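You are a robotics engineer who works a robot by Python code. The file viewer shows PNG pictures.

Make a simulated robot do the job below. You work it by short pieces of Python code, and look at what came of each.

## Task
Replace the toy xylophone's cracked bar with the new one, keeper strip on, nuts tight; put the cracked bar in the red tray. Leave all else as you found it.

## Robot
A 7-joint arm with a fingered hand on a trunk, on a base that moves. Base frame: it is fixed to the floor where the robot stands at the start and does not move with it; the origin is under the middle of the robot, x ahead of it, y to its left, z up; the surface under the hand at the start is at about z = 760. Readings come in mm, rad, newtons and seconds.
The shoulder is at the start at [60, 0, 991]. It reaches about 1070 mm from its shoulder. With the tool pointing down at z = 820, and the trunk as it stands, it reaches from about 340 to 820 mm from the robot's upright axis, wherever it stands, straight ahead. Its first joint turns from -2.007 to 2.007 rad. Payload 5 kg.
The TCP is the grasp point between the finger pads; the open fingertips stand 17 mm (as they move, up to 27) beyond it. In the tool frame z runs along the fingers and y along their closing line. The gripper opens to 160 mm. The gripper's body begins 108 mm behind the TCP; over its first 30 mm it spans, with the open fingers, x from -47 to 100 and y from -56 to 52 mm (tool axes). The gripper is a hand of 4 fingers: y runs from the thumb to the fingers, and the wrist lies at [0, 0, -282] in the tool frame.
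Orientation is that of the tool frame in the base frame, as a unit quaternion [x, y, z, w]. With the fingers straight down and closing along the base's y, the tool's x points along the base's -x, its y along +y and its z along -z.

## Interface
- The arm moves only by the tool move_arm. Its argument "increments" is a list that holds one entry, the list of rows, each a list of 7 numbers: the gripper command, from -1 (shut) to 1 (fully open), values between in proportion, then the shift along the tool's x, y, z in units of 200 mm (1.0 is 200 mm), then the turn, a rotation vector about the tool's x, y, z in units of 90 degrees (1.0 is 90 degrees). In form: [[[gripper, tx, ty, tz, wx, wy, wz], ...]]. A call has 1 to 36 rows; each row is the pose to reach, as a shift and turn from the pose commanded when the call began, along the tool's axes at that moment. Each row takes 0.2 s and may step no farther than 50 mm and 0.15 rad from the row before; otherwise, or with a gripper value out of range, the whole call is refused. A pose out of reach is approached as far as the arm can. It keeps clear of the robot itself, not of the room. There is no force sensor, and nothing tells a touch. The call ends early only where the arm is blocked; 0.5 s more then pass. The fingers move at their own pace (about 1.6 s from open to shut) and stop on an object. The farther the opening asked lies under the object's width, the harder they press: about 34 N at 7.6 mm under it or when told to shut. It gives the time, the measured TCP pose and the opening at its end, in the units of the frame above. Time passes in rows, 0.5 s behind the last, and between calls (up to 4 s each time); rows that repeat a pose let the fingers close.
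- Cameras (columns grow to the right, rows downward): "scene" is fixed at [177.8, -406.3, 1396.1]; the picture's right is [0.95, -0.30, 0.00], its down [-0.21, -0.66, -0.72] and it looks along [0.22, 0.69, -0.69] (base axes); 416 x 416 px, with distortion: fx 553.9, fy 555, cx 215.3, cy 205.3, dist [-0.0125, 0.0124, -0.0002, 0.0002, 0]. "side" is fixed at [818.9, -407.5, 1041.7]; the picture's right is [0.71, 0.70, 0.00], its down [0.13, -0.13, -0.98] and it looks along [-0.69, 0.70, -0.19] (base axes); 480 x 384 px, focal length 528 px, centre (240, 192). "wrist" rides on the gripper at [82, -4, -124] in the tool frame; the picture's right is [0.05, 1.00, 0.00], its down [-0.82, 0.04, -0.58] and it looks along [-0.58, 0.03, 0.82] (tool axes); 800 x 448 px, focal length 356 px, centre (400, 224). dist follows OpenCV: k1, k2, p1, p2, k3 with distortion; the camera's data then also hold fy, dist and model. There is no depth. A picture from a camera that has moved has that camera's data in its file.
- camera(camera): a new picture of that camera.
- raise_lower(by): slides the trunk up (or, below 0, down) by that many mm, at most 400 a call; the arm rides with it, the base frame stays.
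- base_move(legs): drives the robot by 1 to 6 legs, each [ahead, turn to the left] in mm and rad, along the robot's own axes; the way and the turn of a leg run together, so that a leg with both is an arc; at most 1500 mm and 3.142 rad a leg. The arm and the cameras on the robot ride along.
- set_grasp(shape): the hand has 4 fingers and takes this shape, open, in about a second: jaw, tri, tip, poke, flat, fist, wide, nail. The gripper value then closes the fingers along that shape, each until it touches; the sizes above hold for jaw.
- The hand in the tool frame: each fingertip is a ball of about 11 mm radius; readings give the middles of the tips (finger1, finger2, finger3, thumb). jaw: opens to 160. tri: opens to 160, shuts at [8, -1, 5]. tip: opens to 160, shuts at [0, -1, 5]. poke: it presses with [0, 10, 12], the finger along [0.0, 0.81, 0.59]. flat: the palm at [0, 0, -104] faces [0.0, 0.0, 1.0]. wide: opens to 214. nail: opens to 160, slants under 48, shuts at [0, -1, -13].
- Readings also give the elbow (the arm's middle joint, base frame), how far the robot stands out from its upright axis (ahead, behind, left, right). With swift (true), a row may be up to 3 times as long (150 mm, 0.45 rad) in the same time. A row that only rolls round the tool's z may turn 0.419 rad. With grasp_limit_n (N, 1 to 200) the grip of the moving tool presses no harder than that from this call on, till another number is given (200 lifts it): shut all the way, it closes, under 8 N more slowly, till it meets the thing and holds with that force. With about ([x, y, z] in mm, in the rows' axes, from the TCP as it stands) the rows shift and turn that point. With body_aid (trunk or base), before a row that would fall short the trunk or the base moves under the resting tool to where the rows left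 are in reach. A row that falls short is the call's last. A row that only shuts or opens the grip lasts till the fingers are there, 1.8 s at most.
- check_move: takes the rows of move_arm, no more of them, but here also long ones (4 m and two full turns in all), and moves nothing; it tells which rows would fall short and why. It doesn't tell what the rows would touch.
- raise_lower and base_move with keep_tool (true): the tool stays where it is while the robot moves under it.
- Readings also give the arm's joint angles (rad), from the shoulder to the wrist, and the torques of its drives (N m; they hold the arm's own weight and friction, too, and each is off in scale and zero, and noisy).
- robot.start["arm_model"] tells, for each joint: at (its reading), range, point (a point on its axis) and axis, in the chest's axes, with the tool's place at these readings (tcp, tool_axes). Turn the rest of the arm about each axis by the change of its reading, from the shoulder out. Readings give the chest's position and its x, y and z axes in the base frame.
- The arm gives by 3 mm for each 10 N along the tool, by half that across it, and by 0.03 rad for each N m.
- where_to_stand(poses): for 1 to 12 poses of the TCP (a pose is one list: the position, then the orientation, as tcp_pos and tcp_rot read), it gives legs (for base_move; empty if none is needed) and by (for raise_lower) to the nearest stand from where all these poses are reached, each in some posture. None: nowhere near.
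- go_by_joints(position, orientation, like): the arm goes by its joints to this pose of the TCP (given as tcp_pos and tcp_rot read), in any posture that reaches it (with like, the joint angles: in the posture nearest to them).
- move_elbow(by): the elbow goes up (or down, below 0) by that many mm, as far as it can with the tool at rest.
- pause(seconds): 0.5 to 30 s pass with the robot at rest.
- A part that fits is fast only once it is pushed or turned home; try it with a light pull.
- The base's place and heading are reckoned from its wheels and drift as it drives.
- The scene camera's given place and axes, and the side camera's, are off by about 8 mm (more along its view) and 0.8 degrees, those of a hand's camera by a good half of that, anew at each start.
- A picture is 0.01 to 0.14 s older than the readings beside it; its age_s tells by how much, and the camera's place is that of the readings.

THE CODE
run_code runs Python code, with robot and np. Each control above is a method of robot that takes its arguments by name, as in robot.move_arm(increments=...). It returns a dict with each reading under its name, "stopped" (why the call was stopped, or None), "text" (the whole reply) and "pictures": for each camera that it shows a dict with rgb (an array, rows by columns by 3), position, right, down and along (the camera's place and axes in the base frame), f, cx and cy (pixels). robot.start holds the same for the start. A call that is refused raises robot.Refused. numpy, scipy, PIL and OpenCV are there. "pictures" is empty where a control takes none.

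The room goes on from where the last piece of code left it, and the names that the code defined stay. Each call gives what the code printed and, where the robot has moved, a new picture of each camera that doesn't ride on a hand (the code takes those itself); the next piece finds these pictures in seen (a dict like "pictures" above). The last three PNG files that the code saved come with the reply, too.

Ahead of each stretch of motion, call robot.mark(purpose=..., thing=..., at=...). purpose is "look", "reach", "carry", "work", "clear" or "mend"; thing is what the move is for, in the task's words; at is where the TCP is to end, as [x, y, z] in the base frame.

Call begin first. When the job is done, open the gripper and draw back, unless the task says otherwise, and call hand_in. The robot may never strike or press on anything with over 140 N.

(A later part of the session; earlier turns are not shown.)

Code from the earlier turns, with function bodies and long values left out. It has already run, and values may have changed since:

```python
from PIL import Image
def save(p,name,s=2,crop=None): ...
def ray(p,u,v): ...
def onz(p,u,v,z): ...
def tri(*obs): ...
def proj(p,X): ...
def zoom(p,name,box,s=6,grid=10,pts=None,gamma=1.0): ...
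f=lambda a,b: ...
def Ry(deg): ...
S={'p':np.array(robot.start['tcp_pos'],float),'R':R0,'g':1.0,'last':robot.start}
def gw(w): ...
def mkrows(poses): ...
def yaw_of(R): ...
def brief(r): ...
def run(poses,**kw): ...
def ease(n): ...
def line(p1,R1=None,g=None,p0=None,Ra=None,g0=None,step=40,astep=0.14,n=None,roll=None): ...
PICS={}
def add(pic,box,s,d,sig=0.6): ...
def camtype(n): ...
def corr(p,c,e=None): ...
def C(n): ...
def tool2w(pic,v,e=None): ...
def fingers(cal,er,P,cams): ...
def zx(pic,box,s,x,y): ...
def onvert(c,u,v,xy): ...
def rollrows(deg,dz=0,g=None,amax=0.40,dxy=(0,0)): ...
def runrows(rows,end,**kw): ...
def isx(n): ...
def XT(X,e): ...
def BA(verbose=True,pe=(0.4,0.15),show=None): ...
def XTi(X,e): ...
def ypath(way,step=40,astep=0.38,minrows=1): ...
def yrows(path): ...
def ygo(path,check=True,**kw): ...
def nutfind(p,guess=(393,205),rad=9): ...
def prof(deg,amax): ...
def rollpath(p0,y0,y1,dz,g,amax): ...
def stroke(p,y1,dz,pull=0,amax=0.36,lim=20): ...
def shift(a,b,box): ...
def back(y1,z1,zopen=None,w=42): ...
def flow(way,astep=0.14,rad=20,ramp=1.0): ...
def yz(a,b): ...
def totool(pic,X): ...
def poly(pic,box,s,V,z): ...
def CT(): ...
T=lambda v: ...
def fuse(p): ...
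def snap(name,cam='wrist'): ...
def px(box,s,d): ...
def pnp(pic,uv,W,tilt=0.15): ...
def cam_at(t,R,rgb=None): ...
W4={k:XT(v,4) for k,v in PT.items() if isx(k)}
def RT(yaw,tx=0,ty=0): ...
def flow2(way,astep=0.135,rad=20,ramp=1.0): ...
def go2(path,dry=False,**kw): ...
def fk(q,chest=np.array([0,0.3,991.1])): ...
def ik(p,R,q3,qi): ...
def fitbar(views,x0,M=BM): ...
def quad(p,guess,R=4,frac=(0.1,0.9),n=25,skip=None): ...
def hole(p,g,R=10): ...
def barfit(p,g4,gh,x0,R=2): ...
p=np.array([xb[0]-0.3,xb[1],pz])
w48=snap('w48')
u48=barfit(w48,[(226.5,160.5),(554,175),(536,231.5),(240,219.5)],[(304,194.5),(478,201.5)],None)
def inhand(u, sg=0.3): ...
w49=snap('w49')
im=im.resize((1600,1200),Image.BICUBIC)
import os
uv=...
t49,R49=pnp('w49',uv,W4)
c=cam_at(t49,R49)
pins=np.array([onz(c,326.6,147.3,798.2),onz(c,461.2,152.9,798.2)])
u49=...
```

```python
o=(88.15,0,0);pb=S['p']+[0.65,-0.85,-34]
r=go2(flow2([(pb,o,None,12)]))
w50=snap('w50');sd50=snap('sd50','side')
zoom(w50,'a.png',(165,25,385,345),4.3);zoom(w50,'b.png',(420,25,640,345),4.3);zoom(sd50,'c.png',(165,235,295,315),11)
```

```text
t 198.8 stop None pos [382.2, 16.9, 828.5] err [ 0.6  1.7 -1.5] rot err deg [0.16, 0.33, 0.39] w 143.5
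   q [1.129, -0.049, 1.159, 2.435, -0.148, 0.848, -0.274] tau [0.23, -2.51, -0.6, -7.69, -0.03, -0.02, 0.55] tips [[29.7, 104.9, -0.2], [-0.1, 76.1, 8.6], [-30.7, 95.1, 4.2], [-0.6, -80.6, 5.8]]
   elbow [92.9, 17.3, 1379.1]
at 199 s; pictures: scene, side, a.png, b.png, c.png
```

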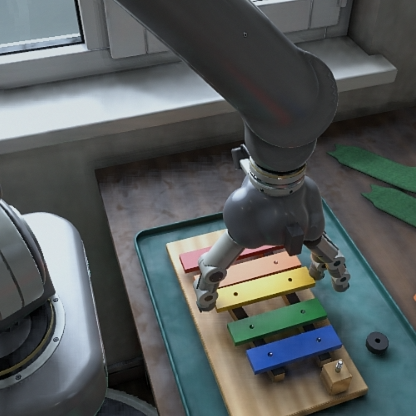

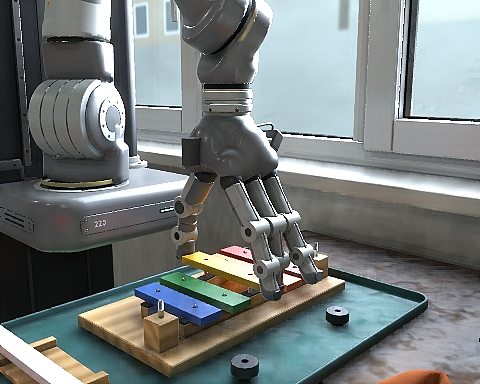

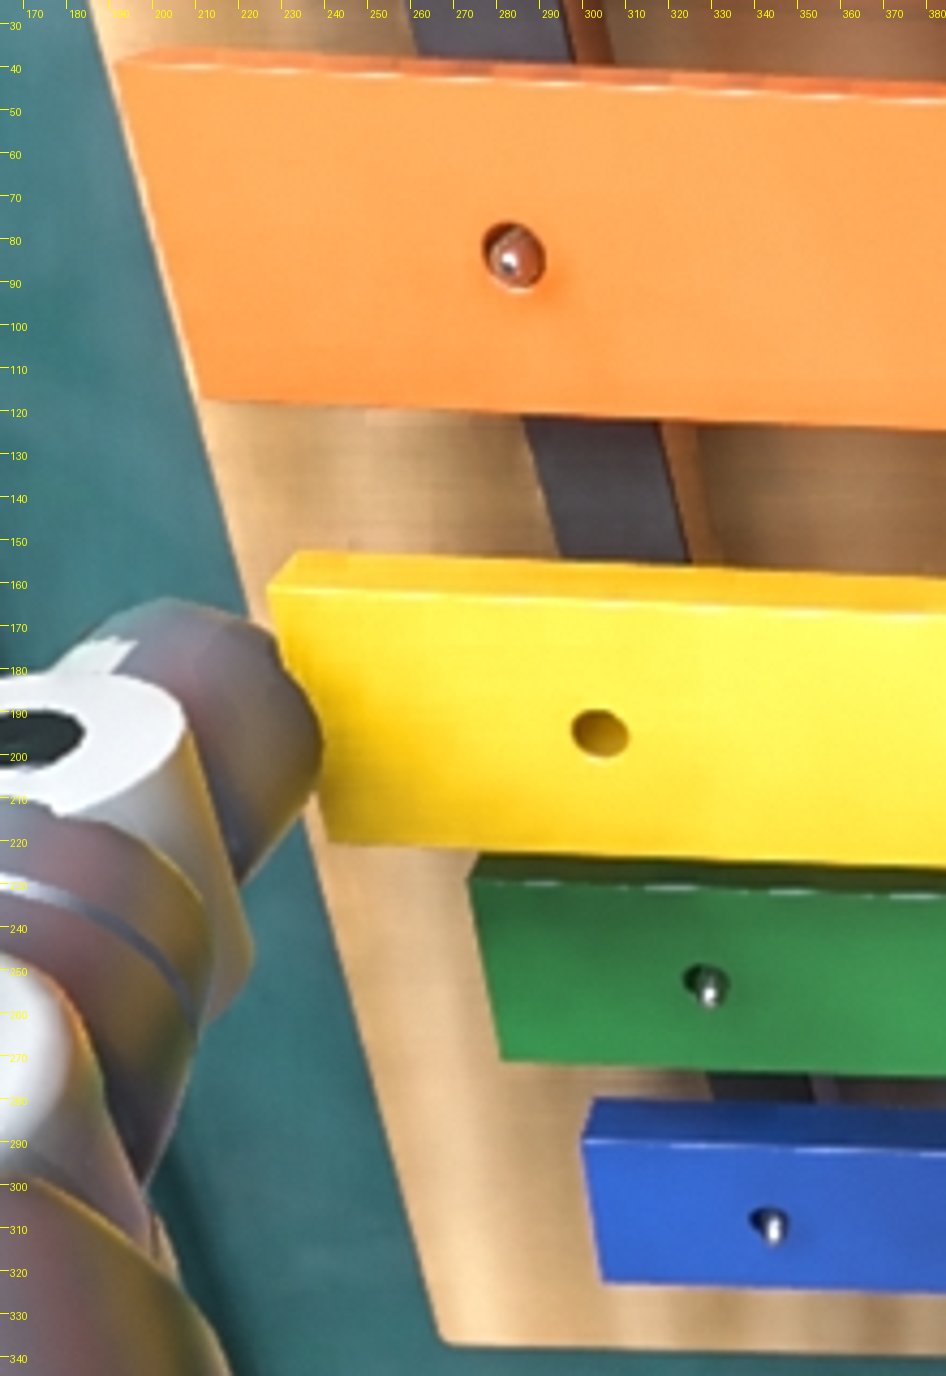

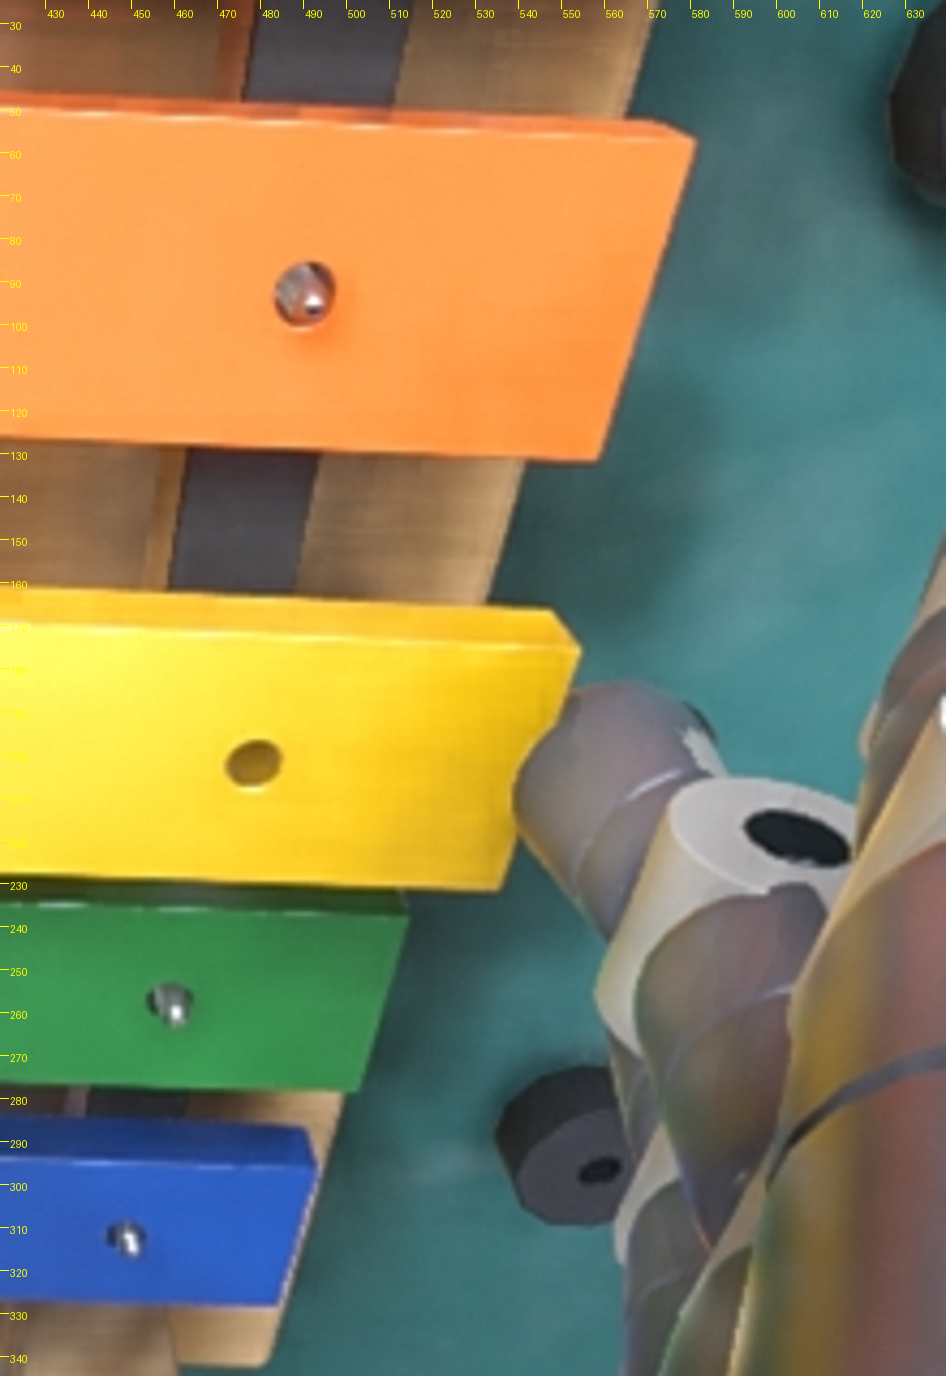

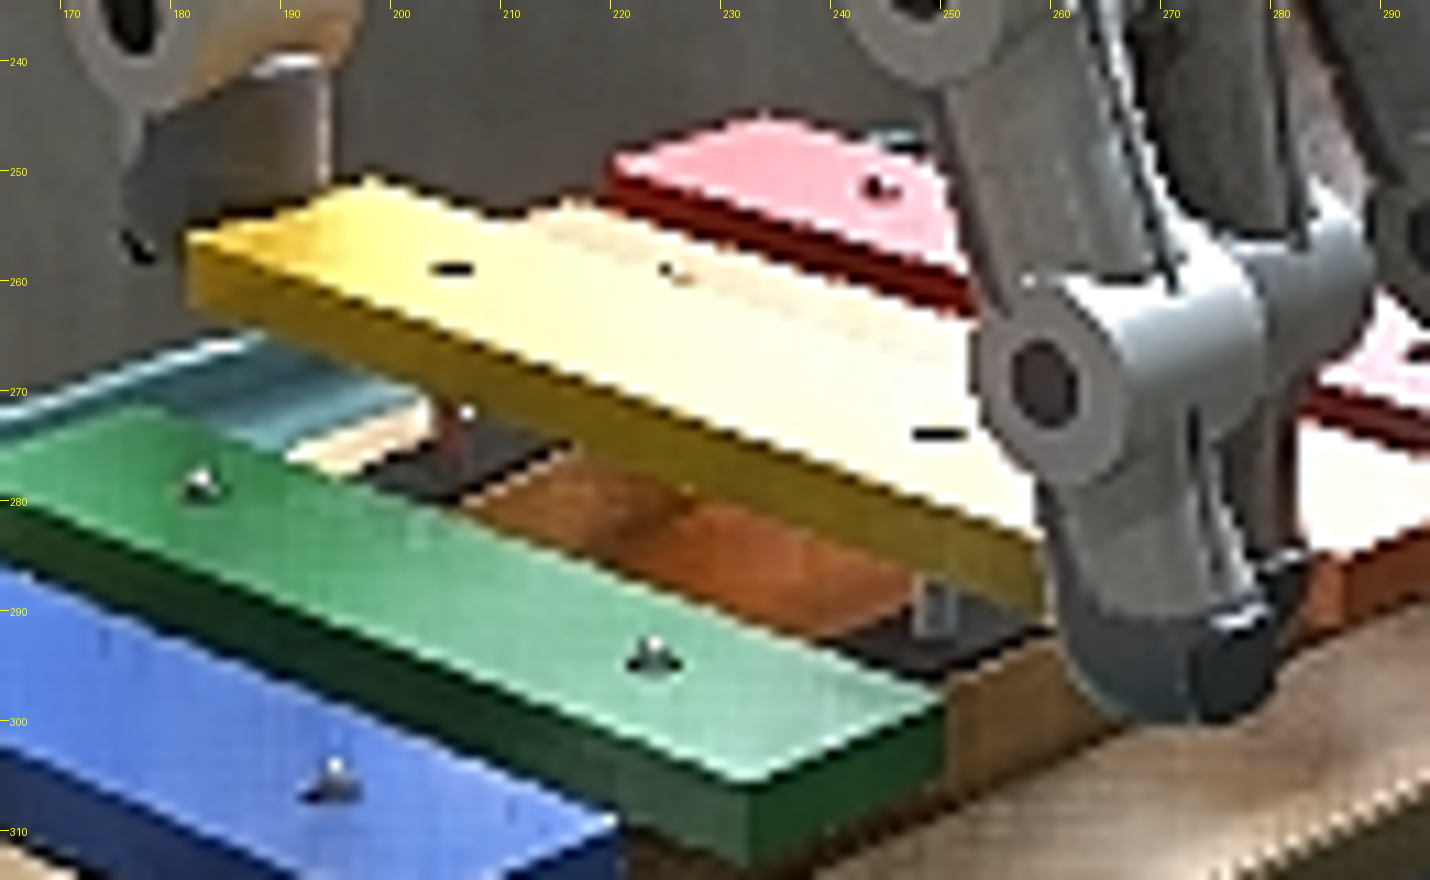

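```python
uv={**px((165,25),4.3,dict(Omp=(113,63),Omm=(201,400),Gmp=(468,880),Gmm=(501,1059),Bmp=(581,1139),Bmm=(602,1282),base_mm=(442,1343))),**px((420,25),4.3,dict(Opp=(697,141),Opm=(597,462),Gpp=(410,915),Gpm=(358,1091),Bpp=(317,1166),Bpm=(278,1306),base_pm=(268,1366)))}
t50,R50=pnp('w50',uv,W4)
c=cam_at(t50,R50)
u50={**px((165,25),4.3,dict(n_mp=(266,588),n_mm=(327,843),b_mp=(297,550),nh_m=(600,733))),**px((420,25),4.3,dict(n_pp=(582,650),n_pm=(500,891),b_pp=(552,609),nh_p=(254,763)))}
xb=fitbar([(c,u50,0.3)],[380,16,820,0,0,1.6])
```

```text
pnp t [381.63, 16.71, 828.97] t-cmd [-0.02, 1.56, -1.03] rot-cmd deg [0.19, 0.12, -0.44] rms px 0.54
bar [380.72, 16.93, 819.91, -0.16, 0.42, 1.31] sd [0.12, 0.09, 0.12, 0.44, 0.23, 0.14] rms 1.05
at 199 s; pictures: none, as the robot has not moved
```

```python
o=(87.8,0,0);pb=S['p']+[-0.15,-0.7,0]
r=go2([(pb-[0,0,d],o,-1.0) for d in (1,2.5,4.5,7,10,12.5,13.8)])
w51=snap('w51');sd51=snap('sd51','side')
zoom(w51,'a.png',(150,60,650,330),3);zoom(sd51,'c.png',(165,235,295,315),11)
```

```text
t 200.4 stop None pos [382.3, 14.2, 815.0] err [ 0.8 -0.3 -1.2] rot err deg [0.16, 0.33, 0.26] w 143.5
   q [1.119, 0.028, 1.169, 2.449, -0.239, 0.796, -0.169] tau [0.64, -4.09, 0.15, -6.76, 0.05, -0.04, 0.48] tips [[29.7, 104.9, -0.2], [-0.1, 76.1, 8.6], [-30.7, 95.1, 4.2], [-0.6, -80.6, 5.8]]
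   elbow [103.3, -4.8, 1377.1]
at 200 s; pictures: scene, side, a.png, c.png
```

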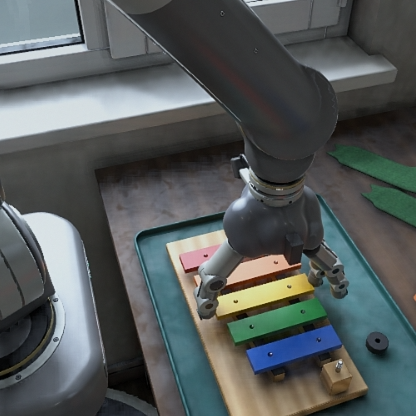

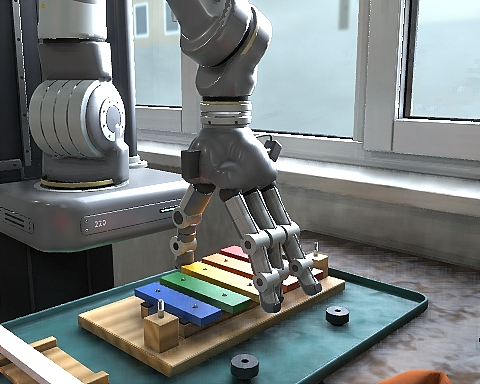

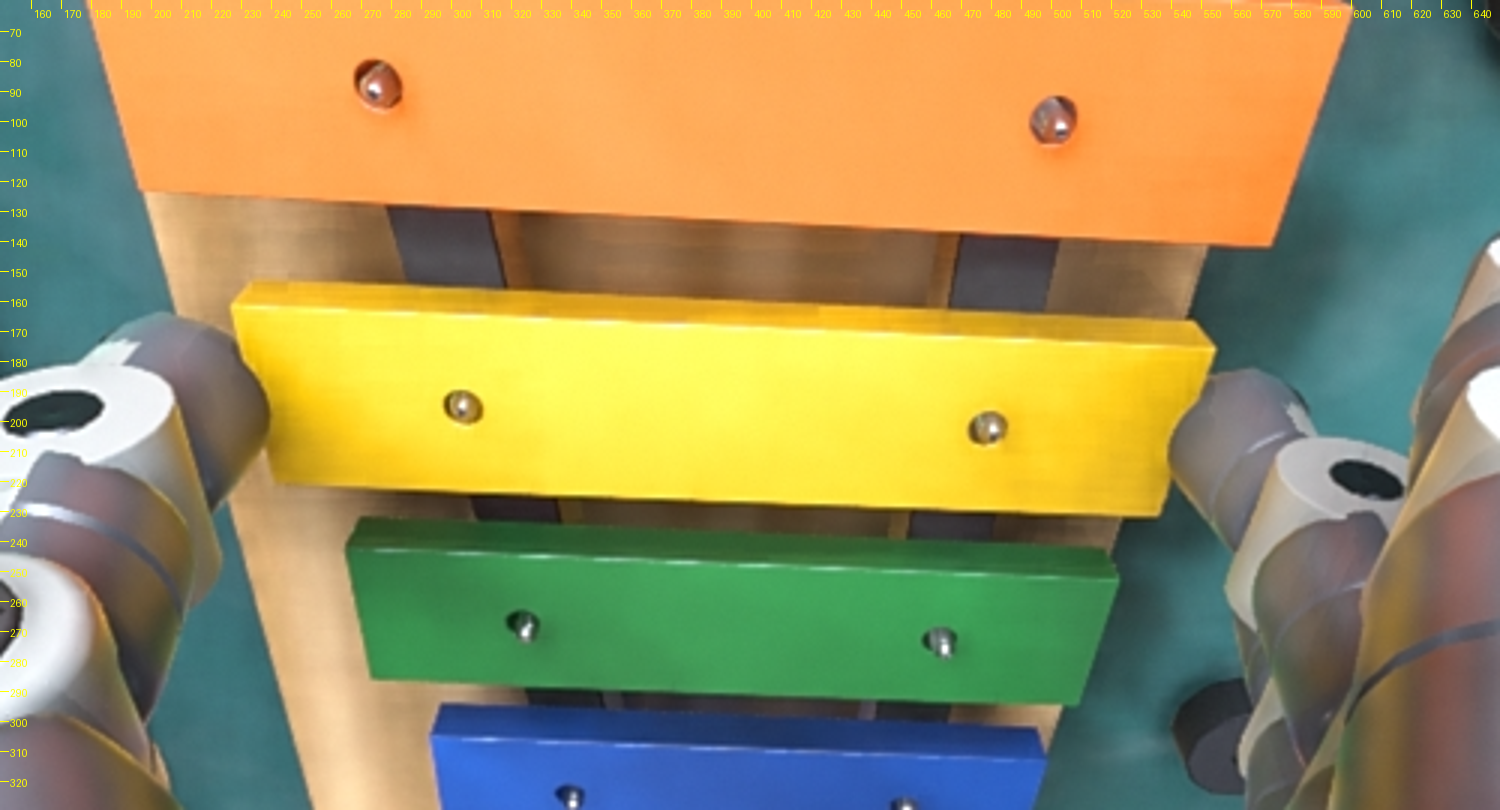

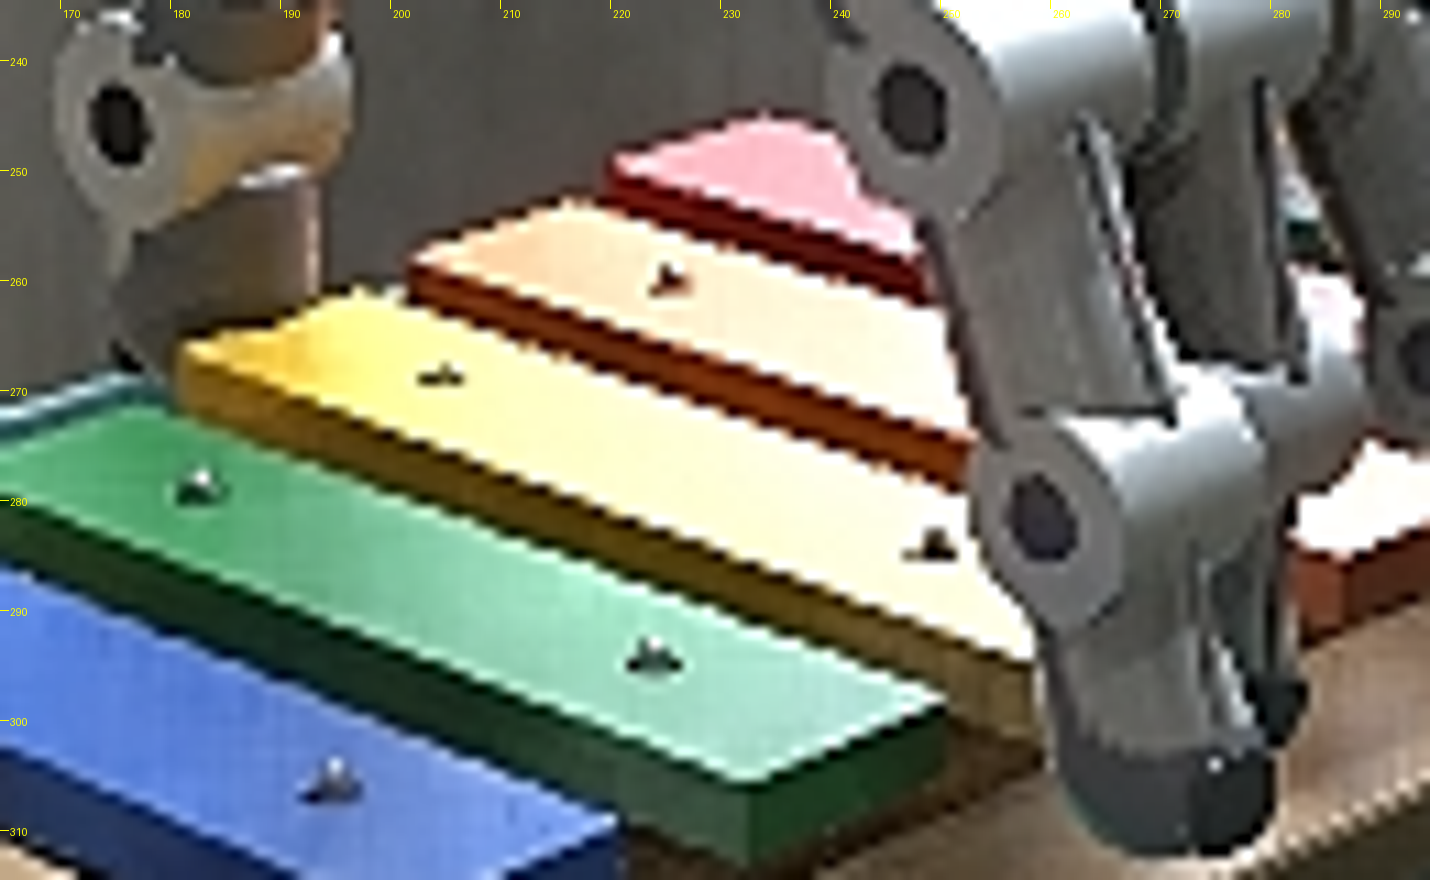

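```python
p=S['p']-[0,0,0.6]
r=go2([(p,o,-1.0),(p,o,gw(154))])
robot.mark(purpose='clear',thing='new bar',at=[381,15,870])
r=go2(flow2([(p+[0,0,20],None,gw(156),12),(p+[0,0,62],None,1.0,30)]))
w52=snap('w52');sd52=snap('sd52','side')
robot.mark(purpose='reach',thing='keeper strip',at=[376,-229,793])
r=robot.set_grasp(shape='jaw'); S['last']=r; S['g']=1.0; brief(r)
r=go2(flow2([([376,-229,880],(172,0,0),gw(60),40),([376,-229,835],(178.4,0,0),gw(44),25)],rad=25))
w53=snap('w53');sd53=snap('sd53','side')
zoom(w52,'a.png',(0,0,800,448),2,grid=50);zoom(w53,'b.png',(0,0,800,448),2,grid=50)
```

```text
t 201.9 stop None pos [382.4, 14.1, 815.2] err [ 0.9 -0.4 -0.4] rot err deg [-0.0, 0.16, 0.26] w 153.4
   q [1.119, 0.026, 1.169, 2.449, -0.237, 0.796, -0.169] tau [0.51, -3.91, 0.06, -7.16, 0.05, -0.01, 0.5] tips [[29.7, 119.8, -10.7], [-0.4, 86.8, 6.8], [-29.6, 120.4, -11.6], [0.1, -89.5, 3.9]]
   elbow [102.7, -5.3, 1375.4]
t 203.2 stop None pos [380.8, 15.5, 876.3] err [-0.7  1.  -1.3] rot err deg [-0.0, 0.16, 0.26] w 159.9
   q [1.021, -0.225, 0.976, 2.382, -0.04, 1.052, -0.529] tau [0.95, -1.03, -2.29, -8.7, -0.04, 0.15, 0.53] tips [[29.4, 125.7, -14.8], [-0.3, 91.2, 5.9], [-29.7, 124.4, -15.3], [0.2, -92.7, 4.1]]
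   elbow [53.9, 71.9, 1372.0]
t 204.1 stop None pos [380.7, 15.2, 876.1] err [-0.8  0.7 -1.5] rot err deg [0.16, 0.33, 0.26] w 159.9
   q [1.023, -0.222, 0.977, 2.382, -0.044, 1.054, -0.525] tau [0.37, -1.35, -2.38, -8.32, 0.06, 0.1, 0.49] tips [[30.0, 90.8, 6.3], [-0.3, 91.2, 5.9], [-29.9, 92.9, 5.2], [0.2, -92.7, 4.1]]
t 207.3 stop None pos [377.5, -229.3, 833.9] err [ 1.5 -0.3 -1.1] rot err deg [0.0, -0.11, -0.23] w 47.2
   q [1.361, 0.176, 0.784, 2.241, -0.421, 0.913, 0.84] tau [0.88, -11.18, 1.62, -7.37, 0.03, 0.04, 0.45] tips [[30.1, 32.9, 5.5], [0.0, 32.8, 6.2], [-30.5, 35.6, 5.9], [0.2, -36.1, 4.1]]
   elbow [106.7, -90.3, 1367.6]
at 207 s; pictures: scene, side, a.png, b.png
```

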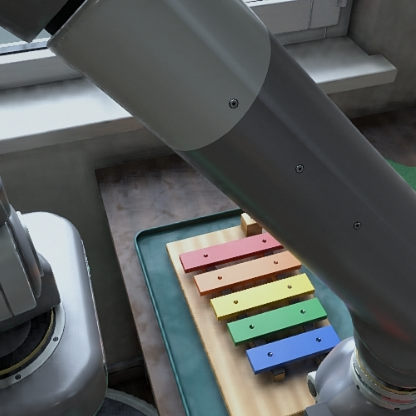

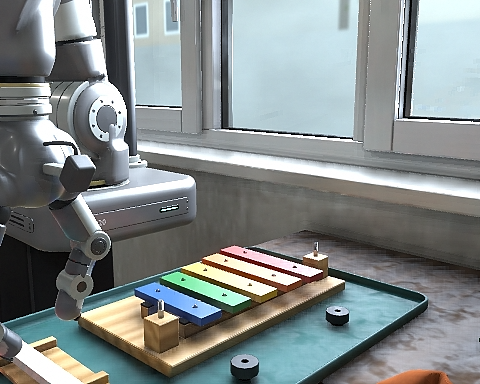

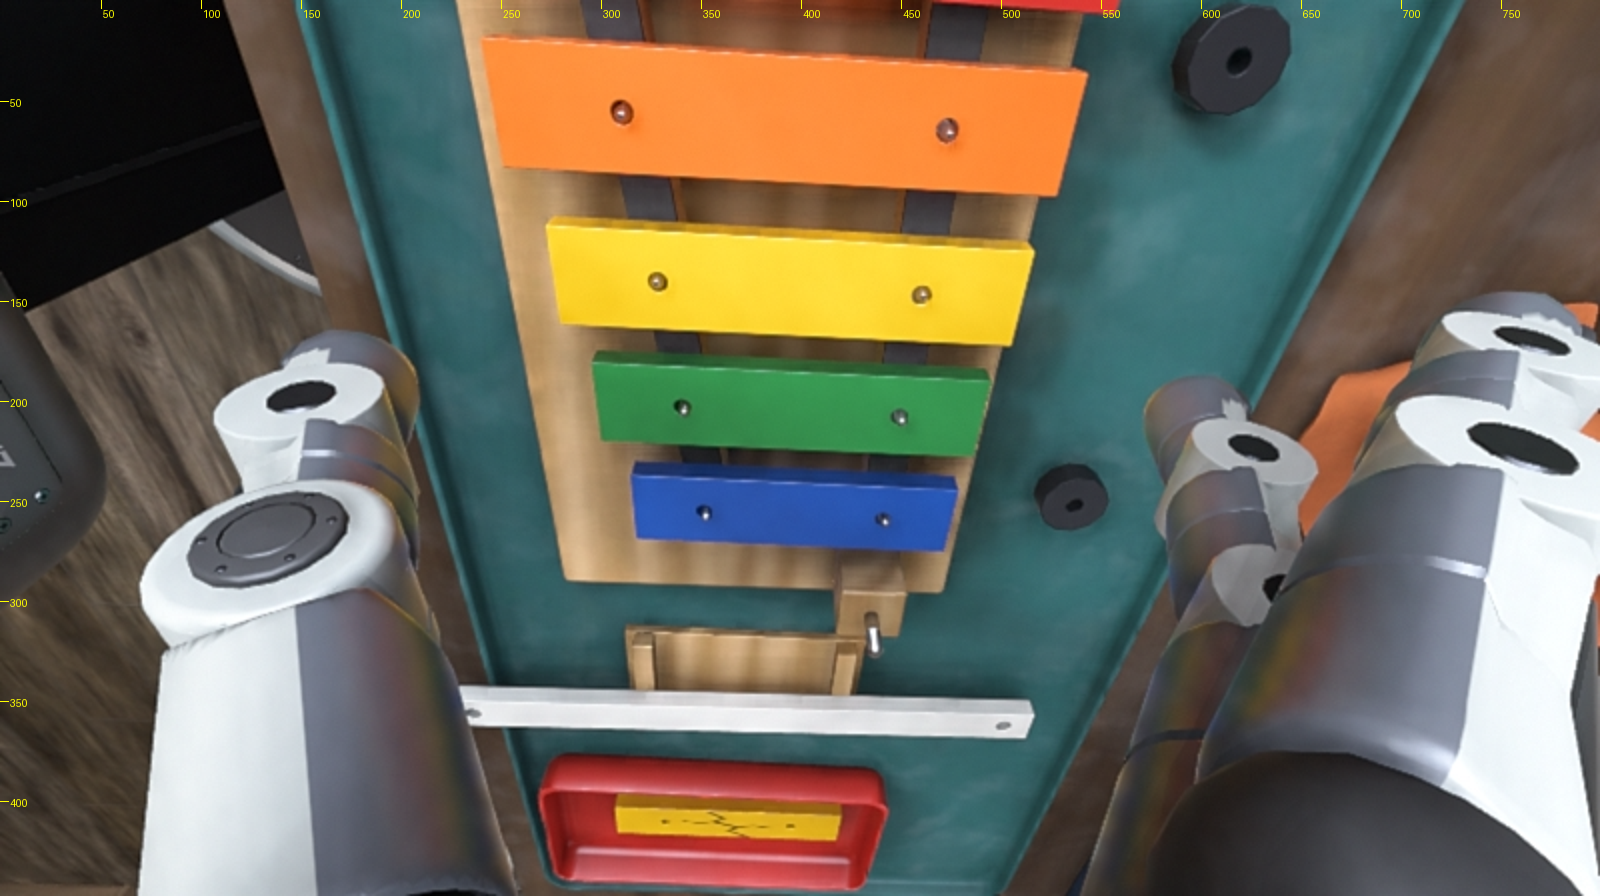

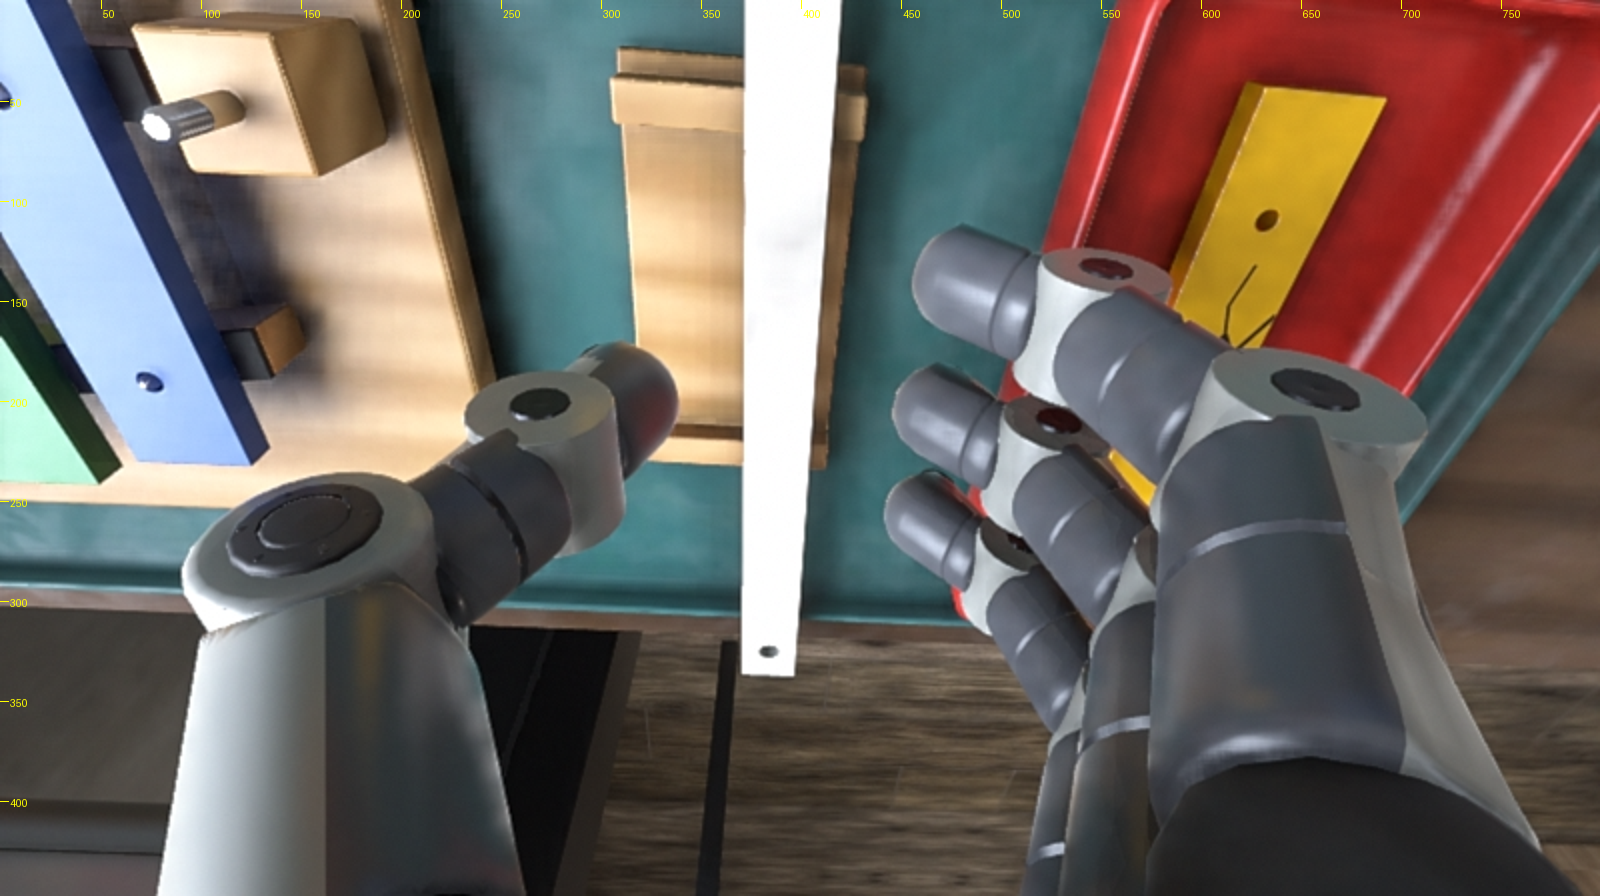

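```python
c=C('w53');zs=785.0
E=[onz(c,*v,zs) for v in [(372,5),(419.5,5),(370.5,337.5),(397,338)]];H=onz(c,384,325.3,zs)
m0=(E[0]+E[1])/2;m1=(E[2]+E[3])/2;d=(m0-m1)/np.linalg.norm(m0-m1);ang=np.degrees(np.arctan2(d[1],d[0]))
Cs=H+d*134.5;print(E,H,ang,Cs,w53['tcp']-w53['cp'])
o=(180-ang,0,0);p=np.array([Cs[0]-0.6,Cs[1]-3.0,793.0]);print(p,o)
path=flow2([(np.r_[p[:2],808],o,gw(38),14),(p,o,gw(36),7)],rad=5)+[(p,o,-1.0)]*4
r=go2(path,grasp_limit_n=20)
w54=snap('w54')
zoom(w54,'a.png',(0,0,800,448),2,grid=50)
```

```text
[array([ 446.4, -214.3,  785. ]), array([ 448.1, -234.2,  785. ]), array([ 224.6, -221.7,  785. ]), array([ 225.5, -242.5,  785. ])] [ 240.  -231.4  785. ] 2.0220637330749707 [ 374.4 -226.7  785. ] [ 0.7 -0.1 -0.7]
[ 373.8 -229.7  793. ] (np.float64(177.97793626692504), 0, 0)
t 210.6 stop None pos [373.3, -229.9, 792.4] err [-0.5 -0.2 -0.6] rot err deg [-0.11, -0.12, 0.07] w 16.9
   q [1.297, 0.271, 0.723, 2.279, -0.494, 0.787, 0.967] tau [0.67, -12.88, 2.21, -6.83, -0.03, 0.1, 0.51] tips [[30.3, 17.3, 6.3], [0.0, 17.3, 6.2], [-30.1, 18.0, 6.1], [0.1, -21.1, 3.6]]
   elbow [122.1, -120.3, 1357.8]
at 211 s; pictures: scene, side, a.png
```

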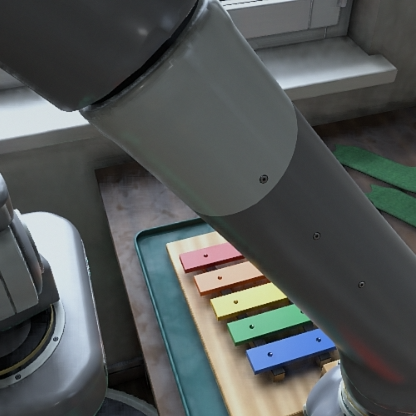

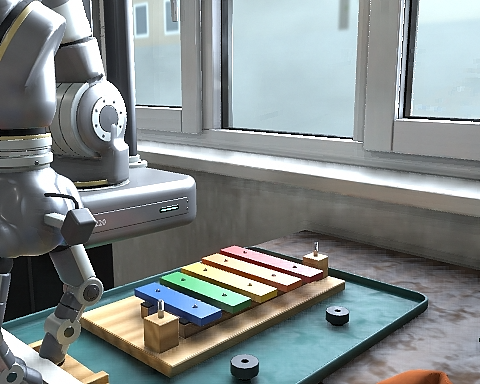

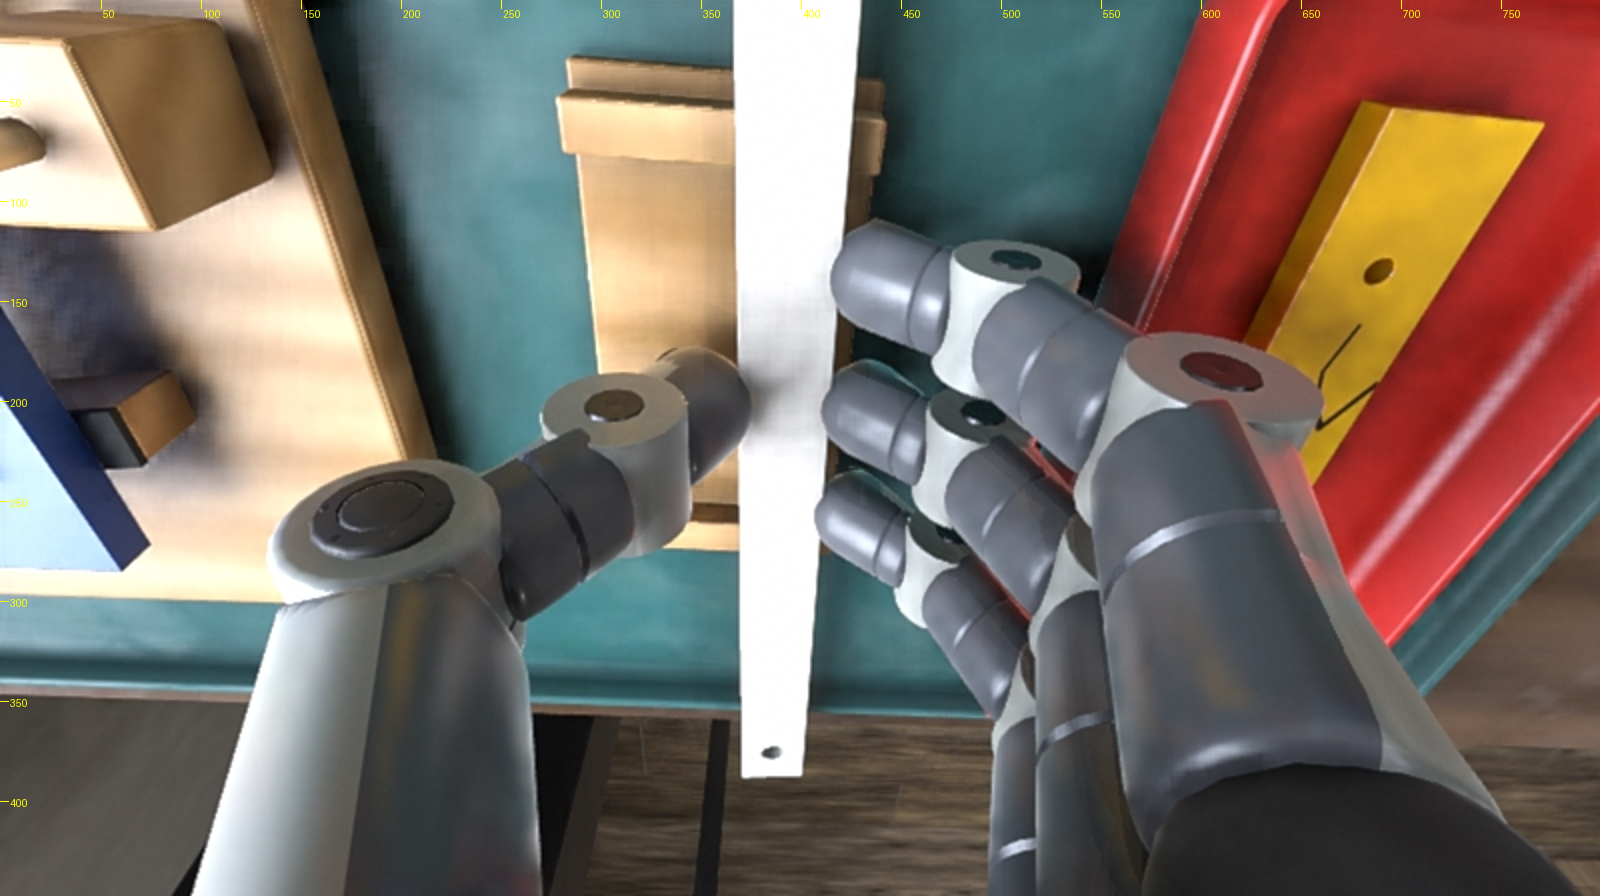

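```python
robot.mark(purpose='carry',thing='keeper strip',at=[420,17,826])
p=S['p'].copy()
r=go2(flow2([(p+[0,0,12],None,None,7),(np.r_[p[:2],884],None,None,28),([420.5,17,884],(88.2,0,0),None,36),([420.5,17,852],None,None,14)],rad=22))
w55=snap('w55');sd55=snap('sd55','side');sc55=snap('sc55','scene')
zoom(w55,'a.png',(0,0,800,448),2,grid=50);zoom(sd55,'b.png',(130,205,340,340),7);zoom(sc55,'c.png',(215,170,385,410),5)
```

```text
t 214.9 stop None pos [419.0, 17.8, 850.7] err [-1.5  0.8 -1.3] rot err deg [0.08, 0.24, 0.18] w 15.7
   q [0.99, 0.052, 1.054, 2.311, -0.305, 0.942, -0.175] tau [0.18, -5.48, 0.14, -8.0, 0.01, 0.0, 0.54] tips [[30.3, 17.3, 6.3], [0.0, 17.3, 6.2], [-29.3, 16.3, 6.1], [-0.3, -20.7, 3.8]]
   elbow [109.2, -14.8, 1377.1]
at 215 s; pictures: scene, side, a.png, b.png, c.png
```

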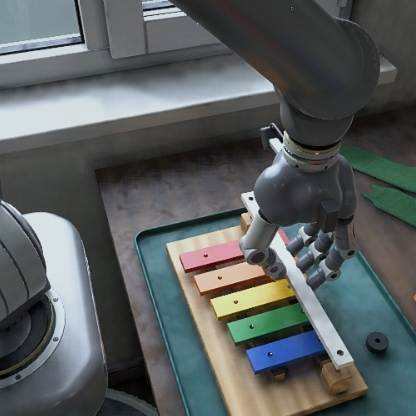

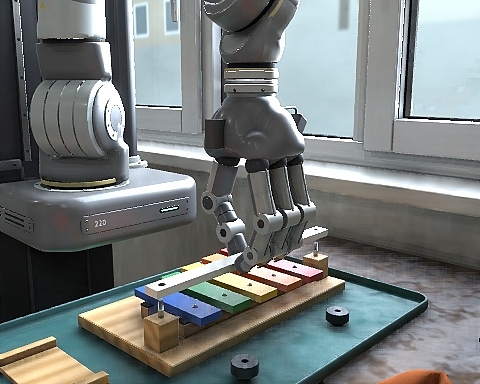

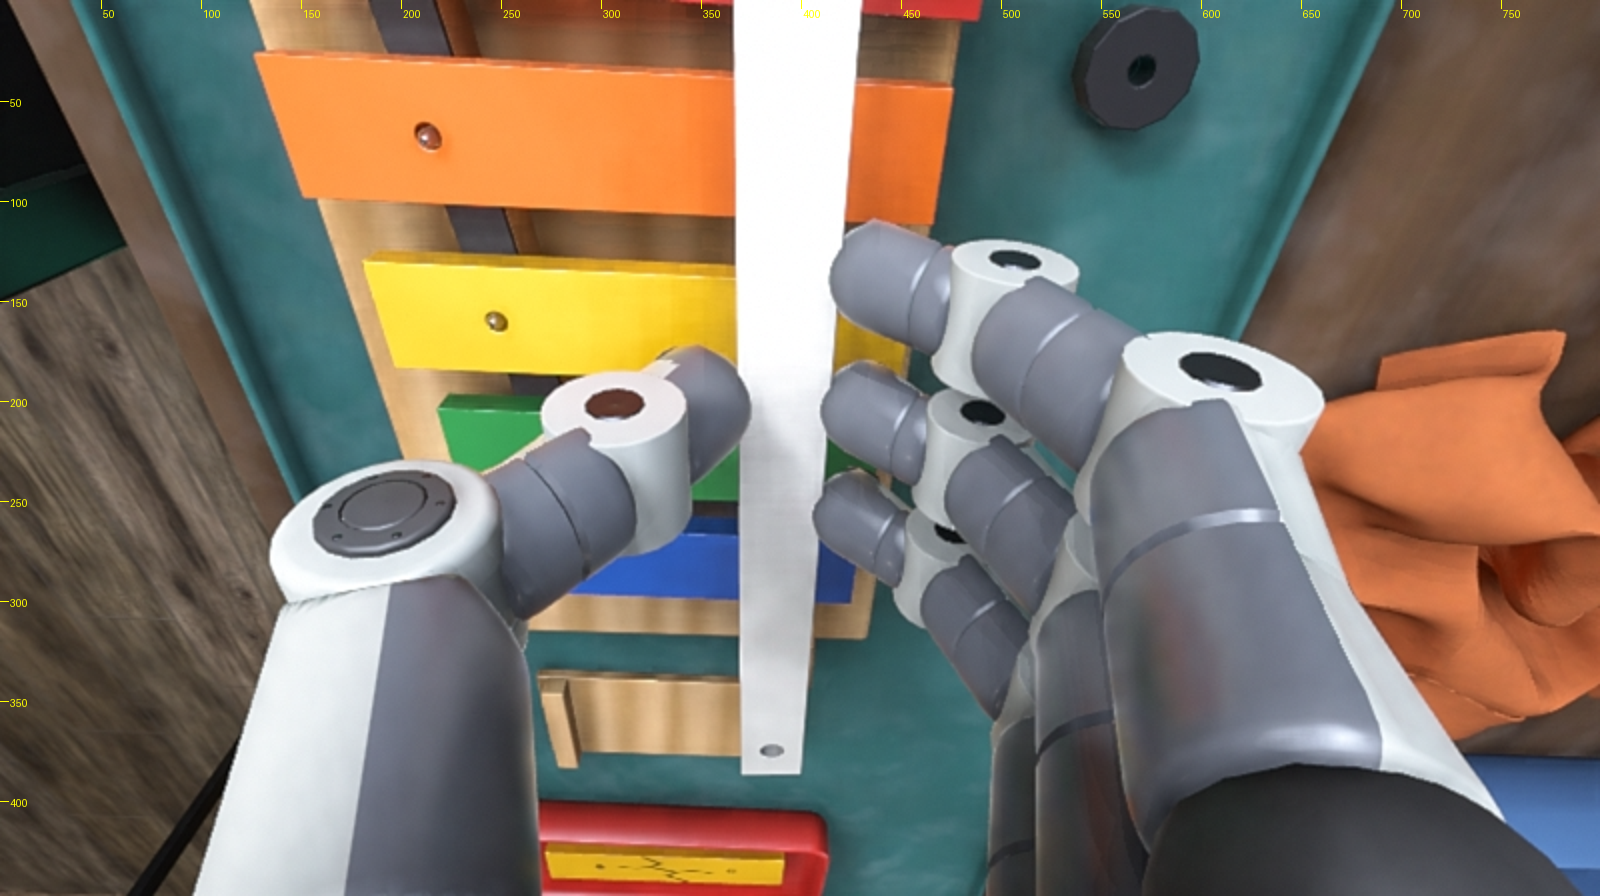

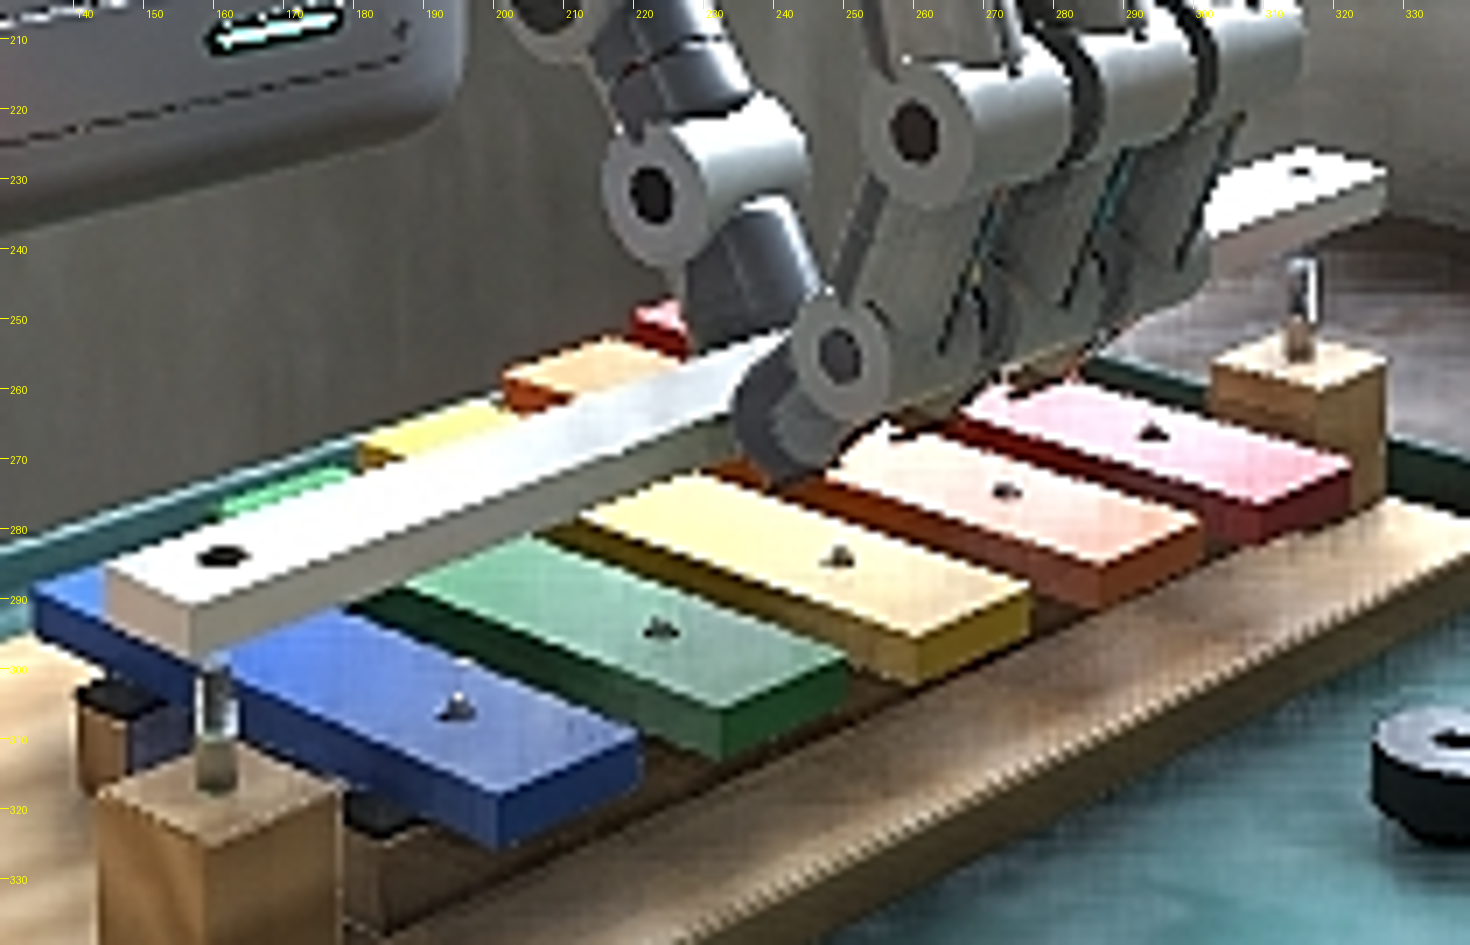

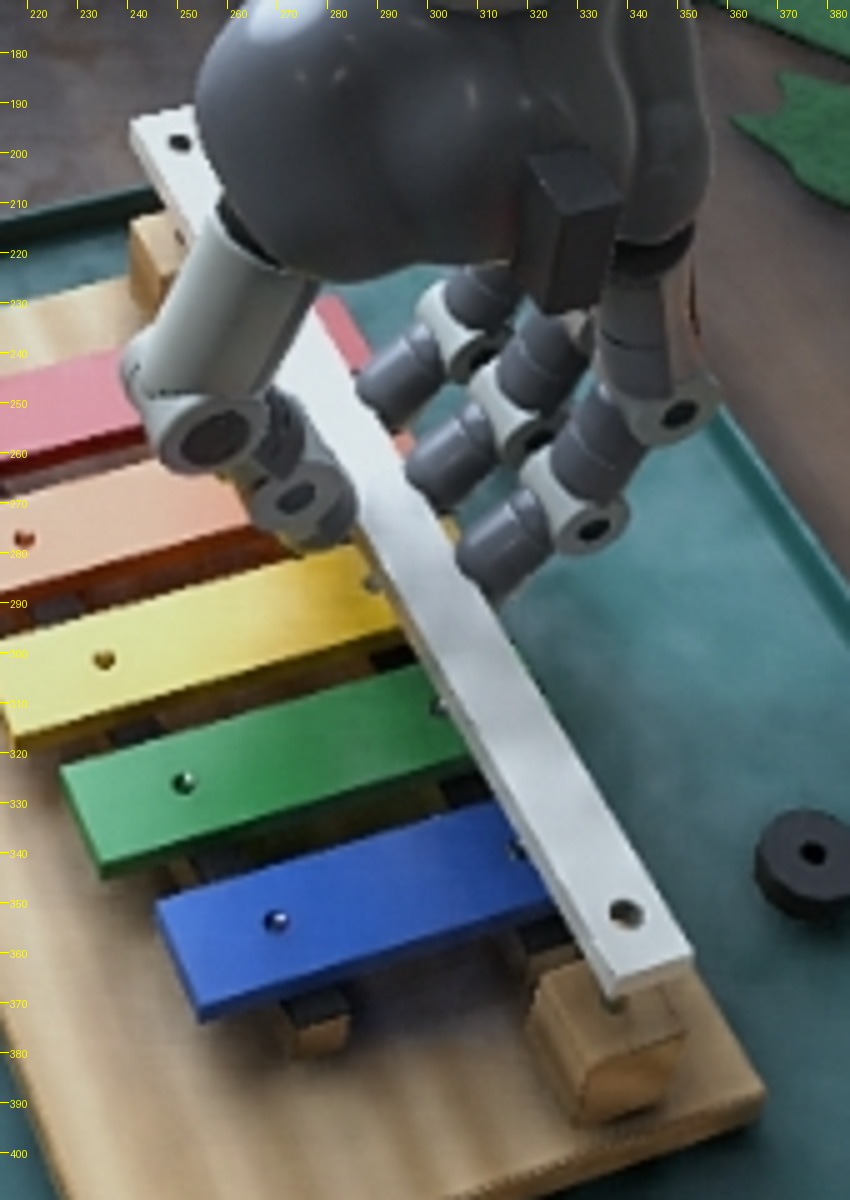

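```python
def tiles(name,items,s=16):
    ims=[]
    for p,(u,v),hw,hh in items:
        zoom(p,'/tmp/t.png',(u-hw,v-hh,u+hw,v+hh),s,grid=5);ims.append(Image.open('/tmp/t.png').copy())
    im=Image.new('RGB',(sum(i.width for i in ims),max(i.height for i in ims)));x=0
    for i in ims: im.paste(i,(x,0));x+=i.width
    im.save(name)
tiles('a.png',[(sd55,(160,302),20,28),(sd55,(315,243),20,28)],18)
tiles('b.png',[(sc55,(338,362),14,22),(PICS['sc34'],(338,366),14,22),(sc55,(251,206),14,22),(PICS['sc42'],(251,212),14,22)],14)
print([shift(PICS[a],PICS[b],bx) for a,b in [('sc34','sc55'),('sc42','sc55')] for bx in [(168,240,215,300),(245,350,290,395)]])
```

```text
[([0.0, 0.25], 0.56), ([0.0, 0.0], 0.99), ([0.0, 0.0], 0.99), ([0.0, 0.0], 0.95)]
at 215 s; pictures: a.png, t.png, b.png
```

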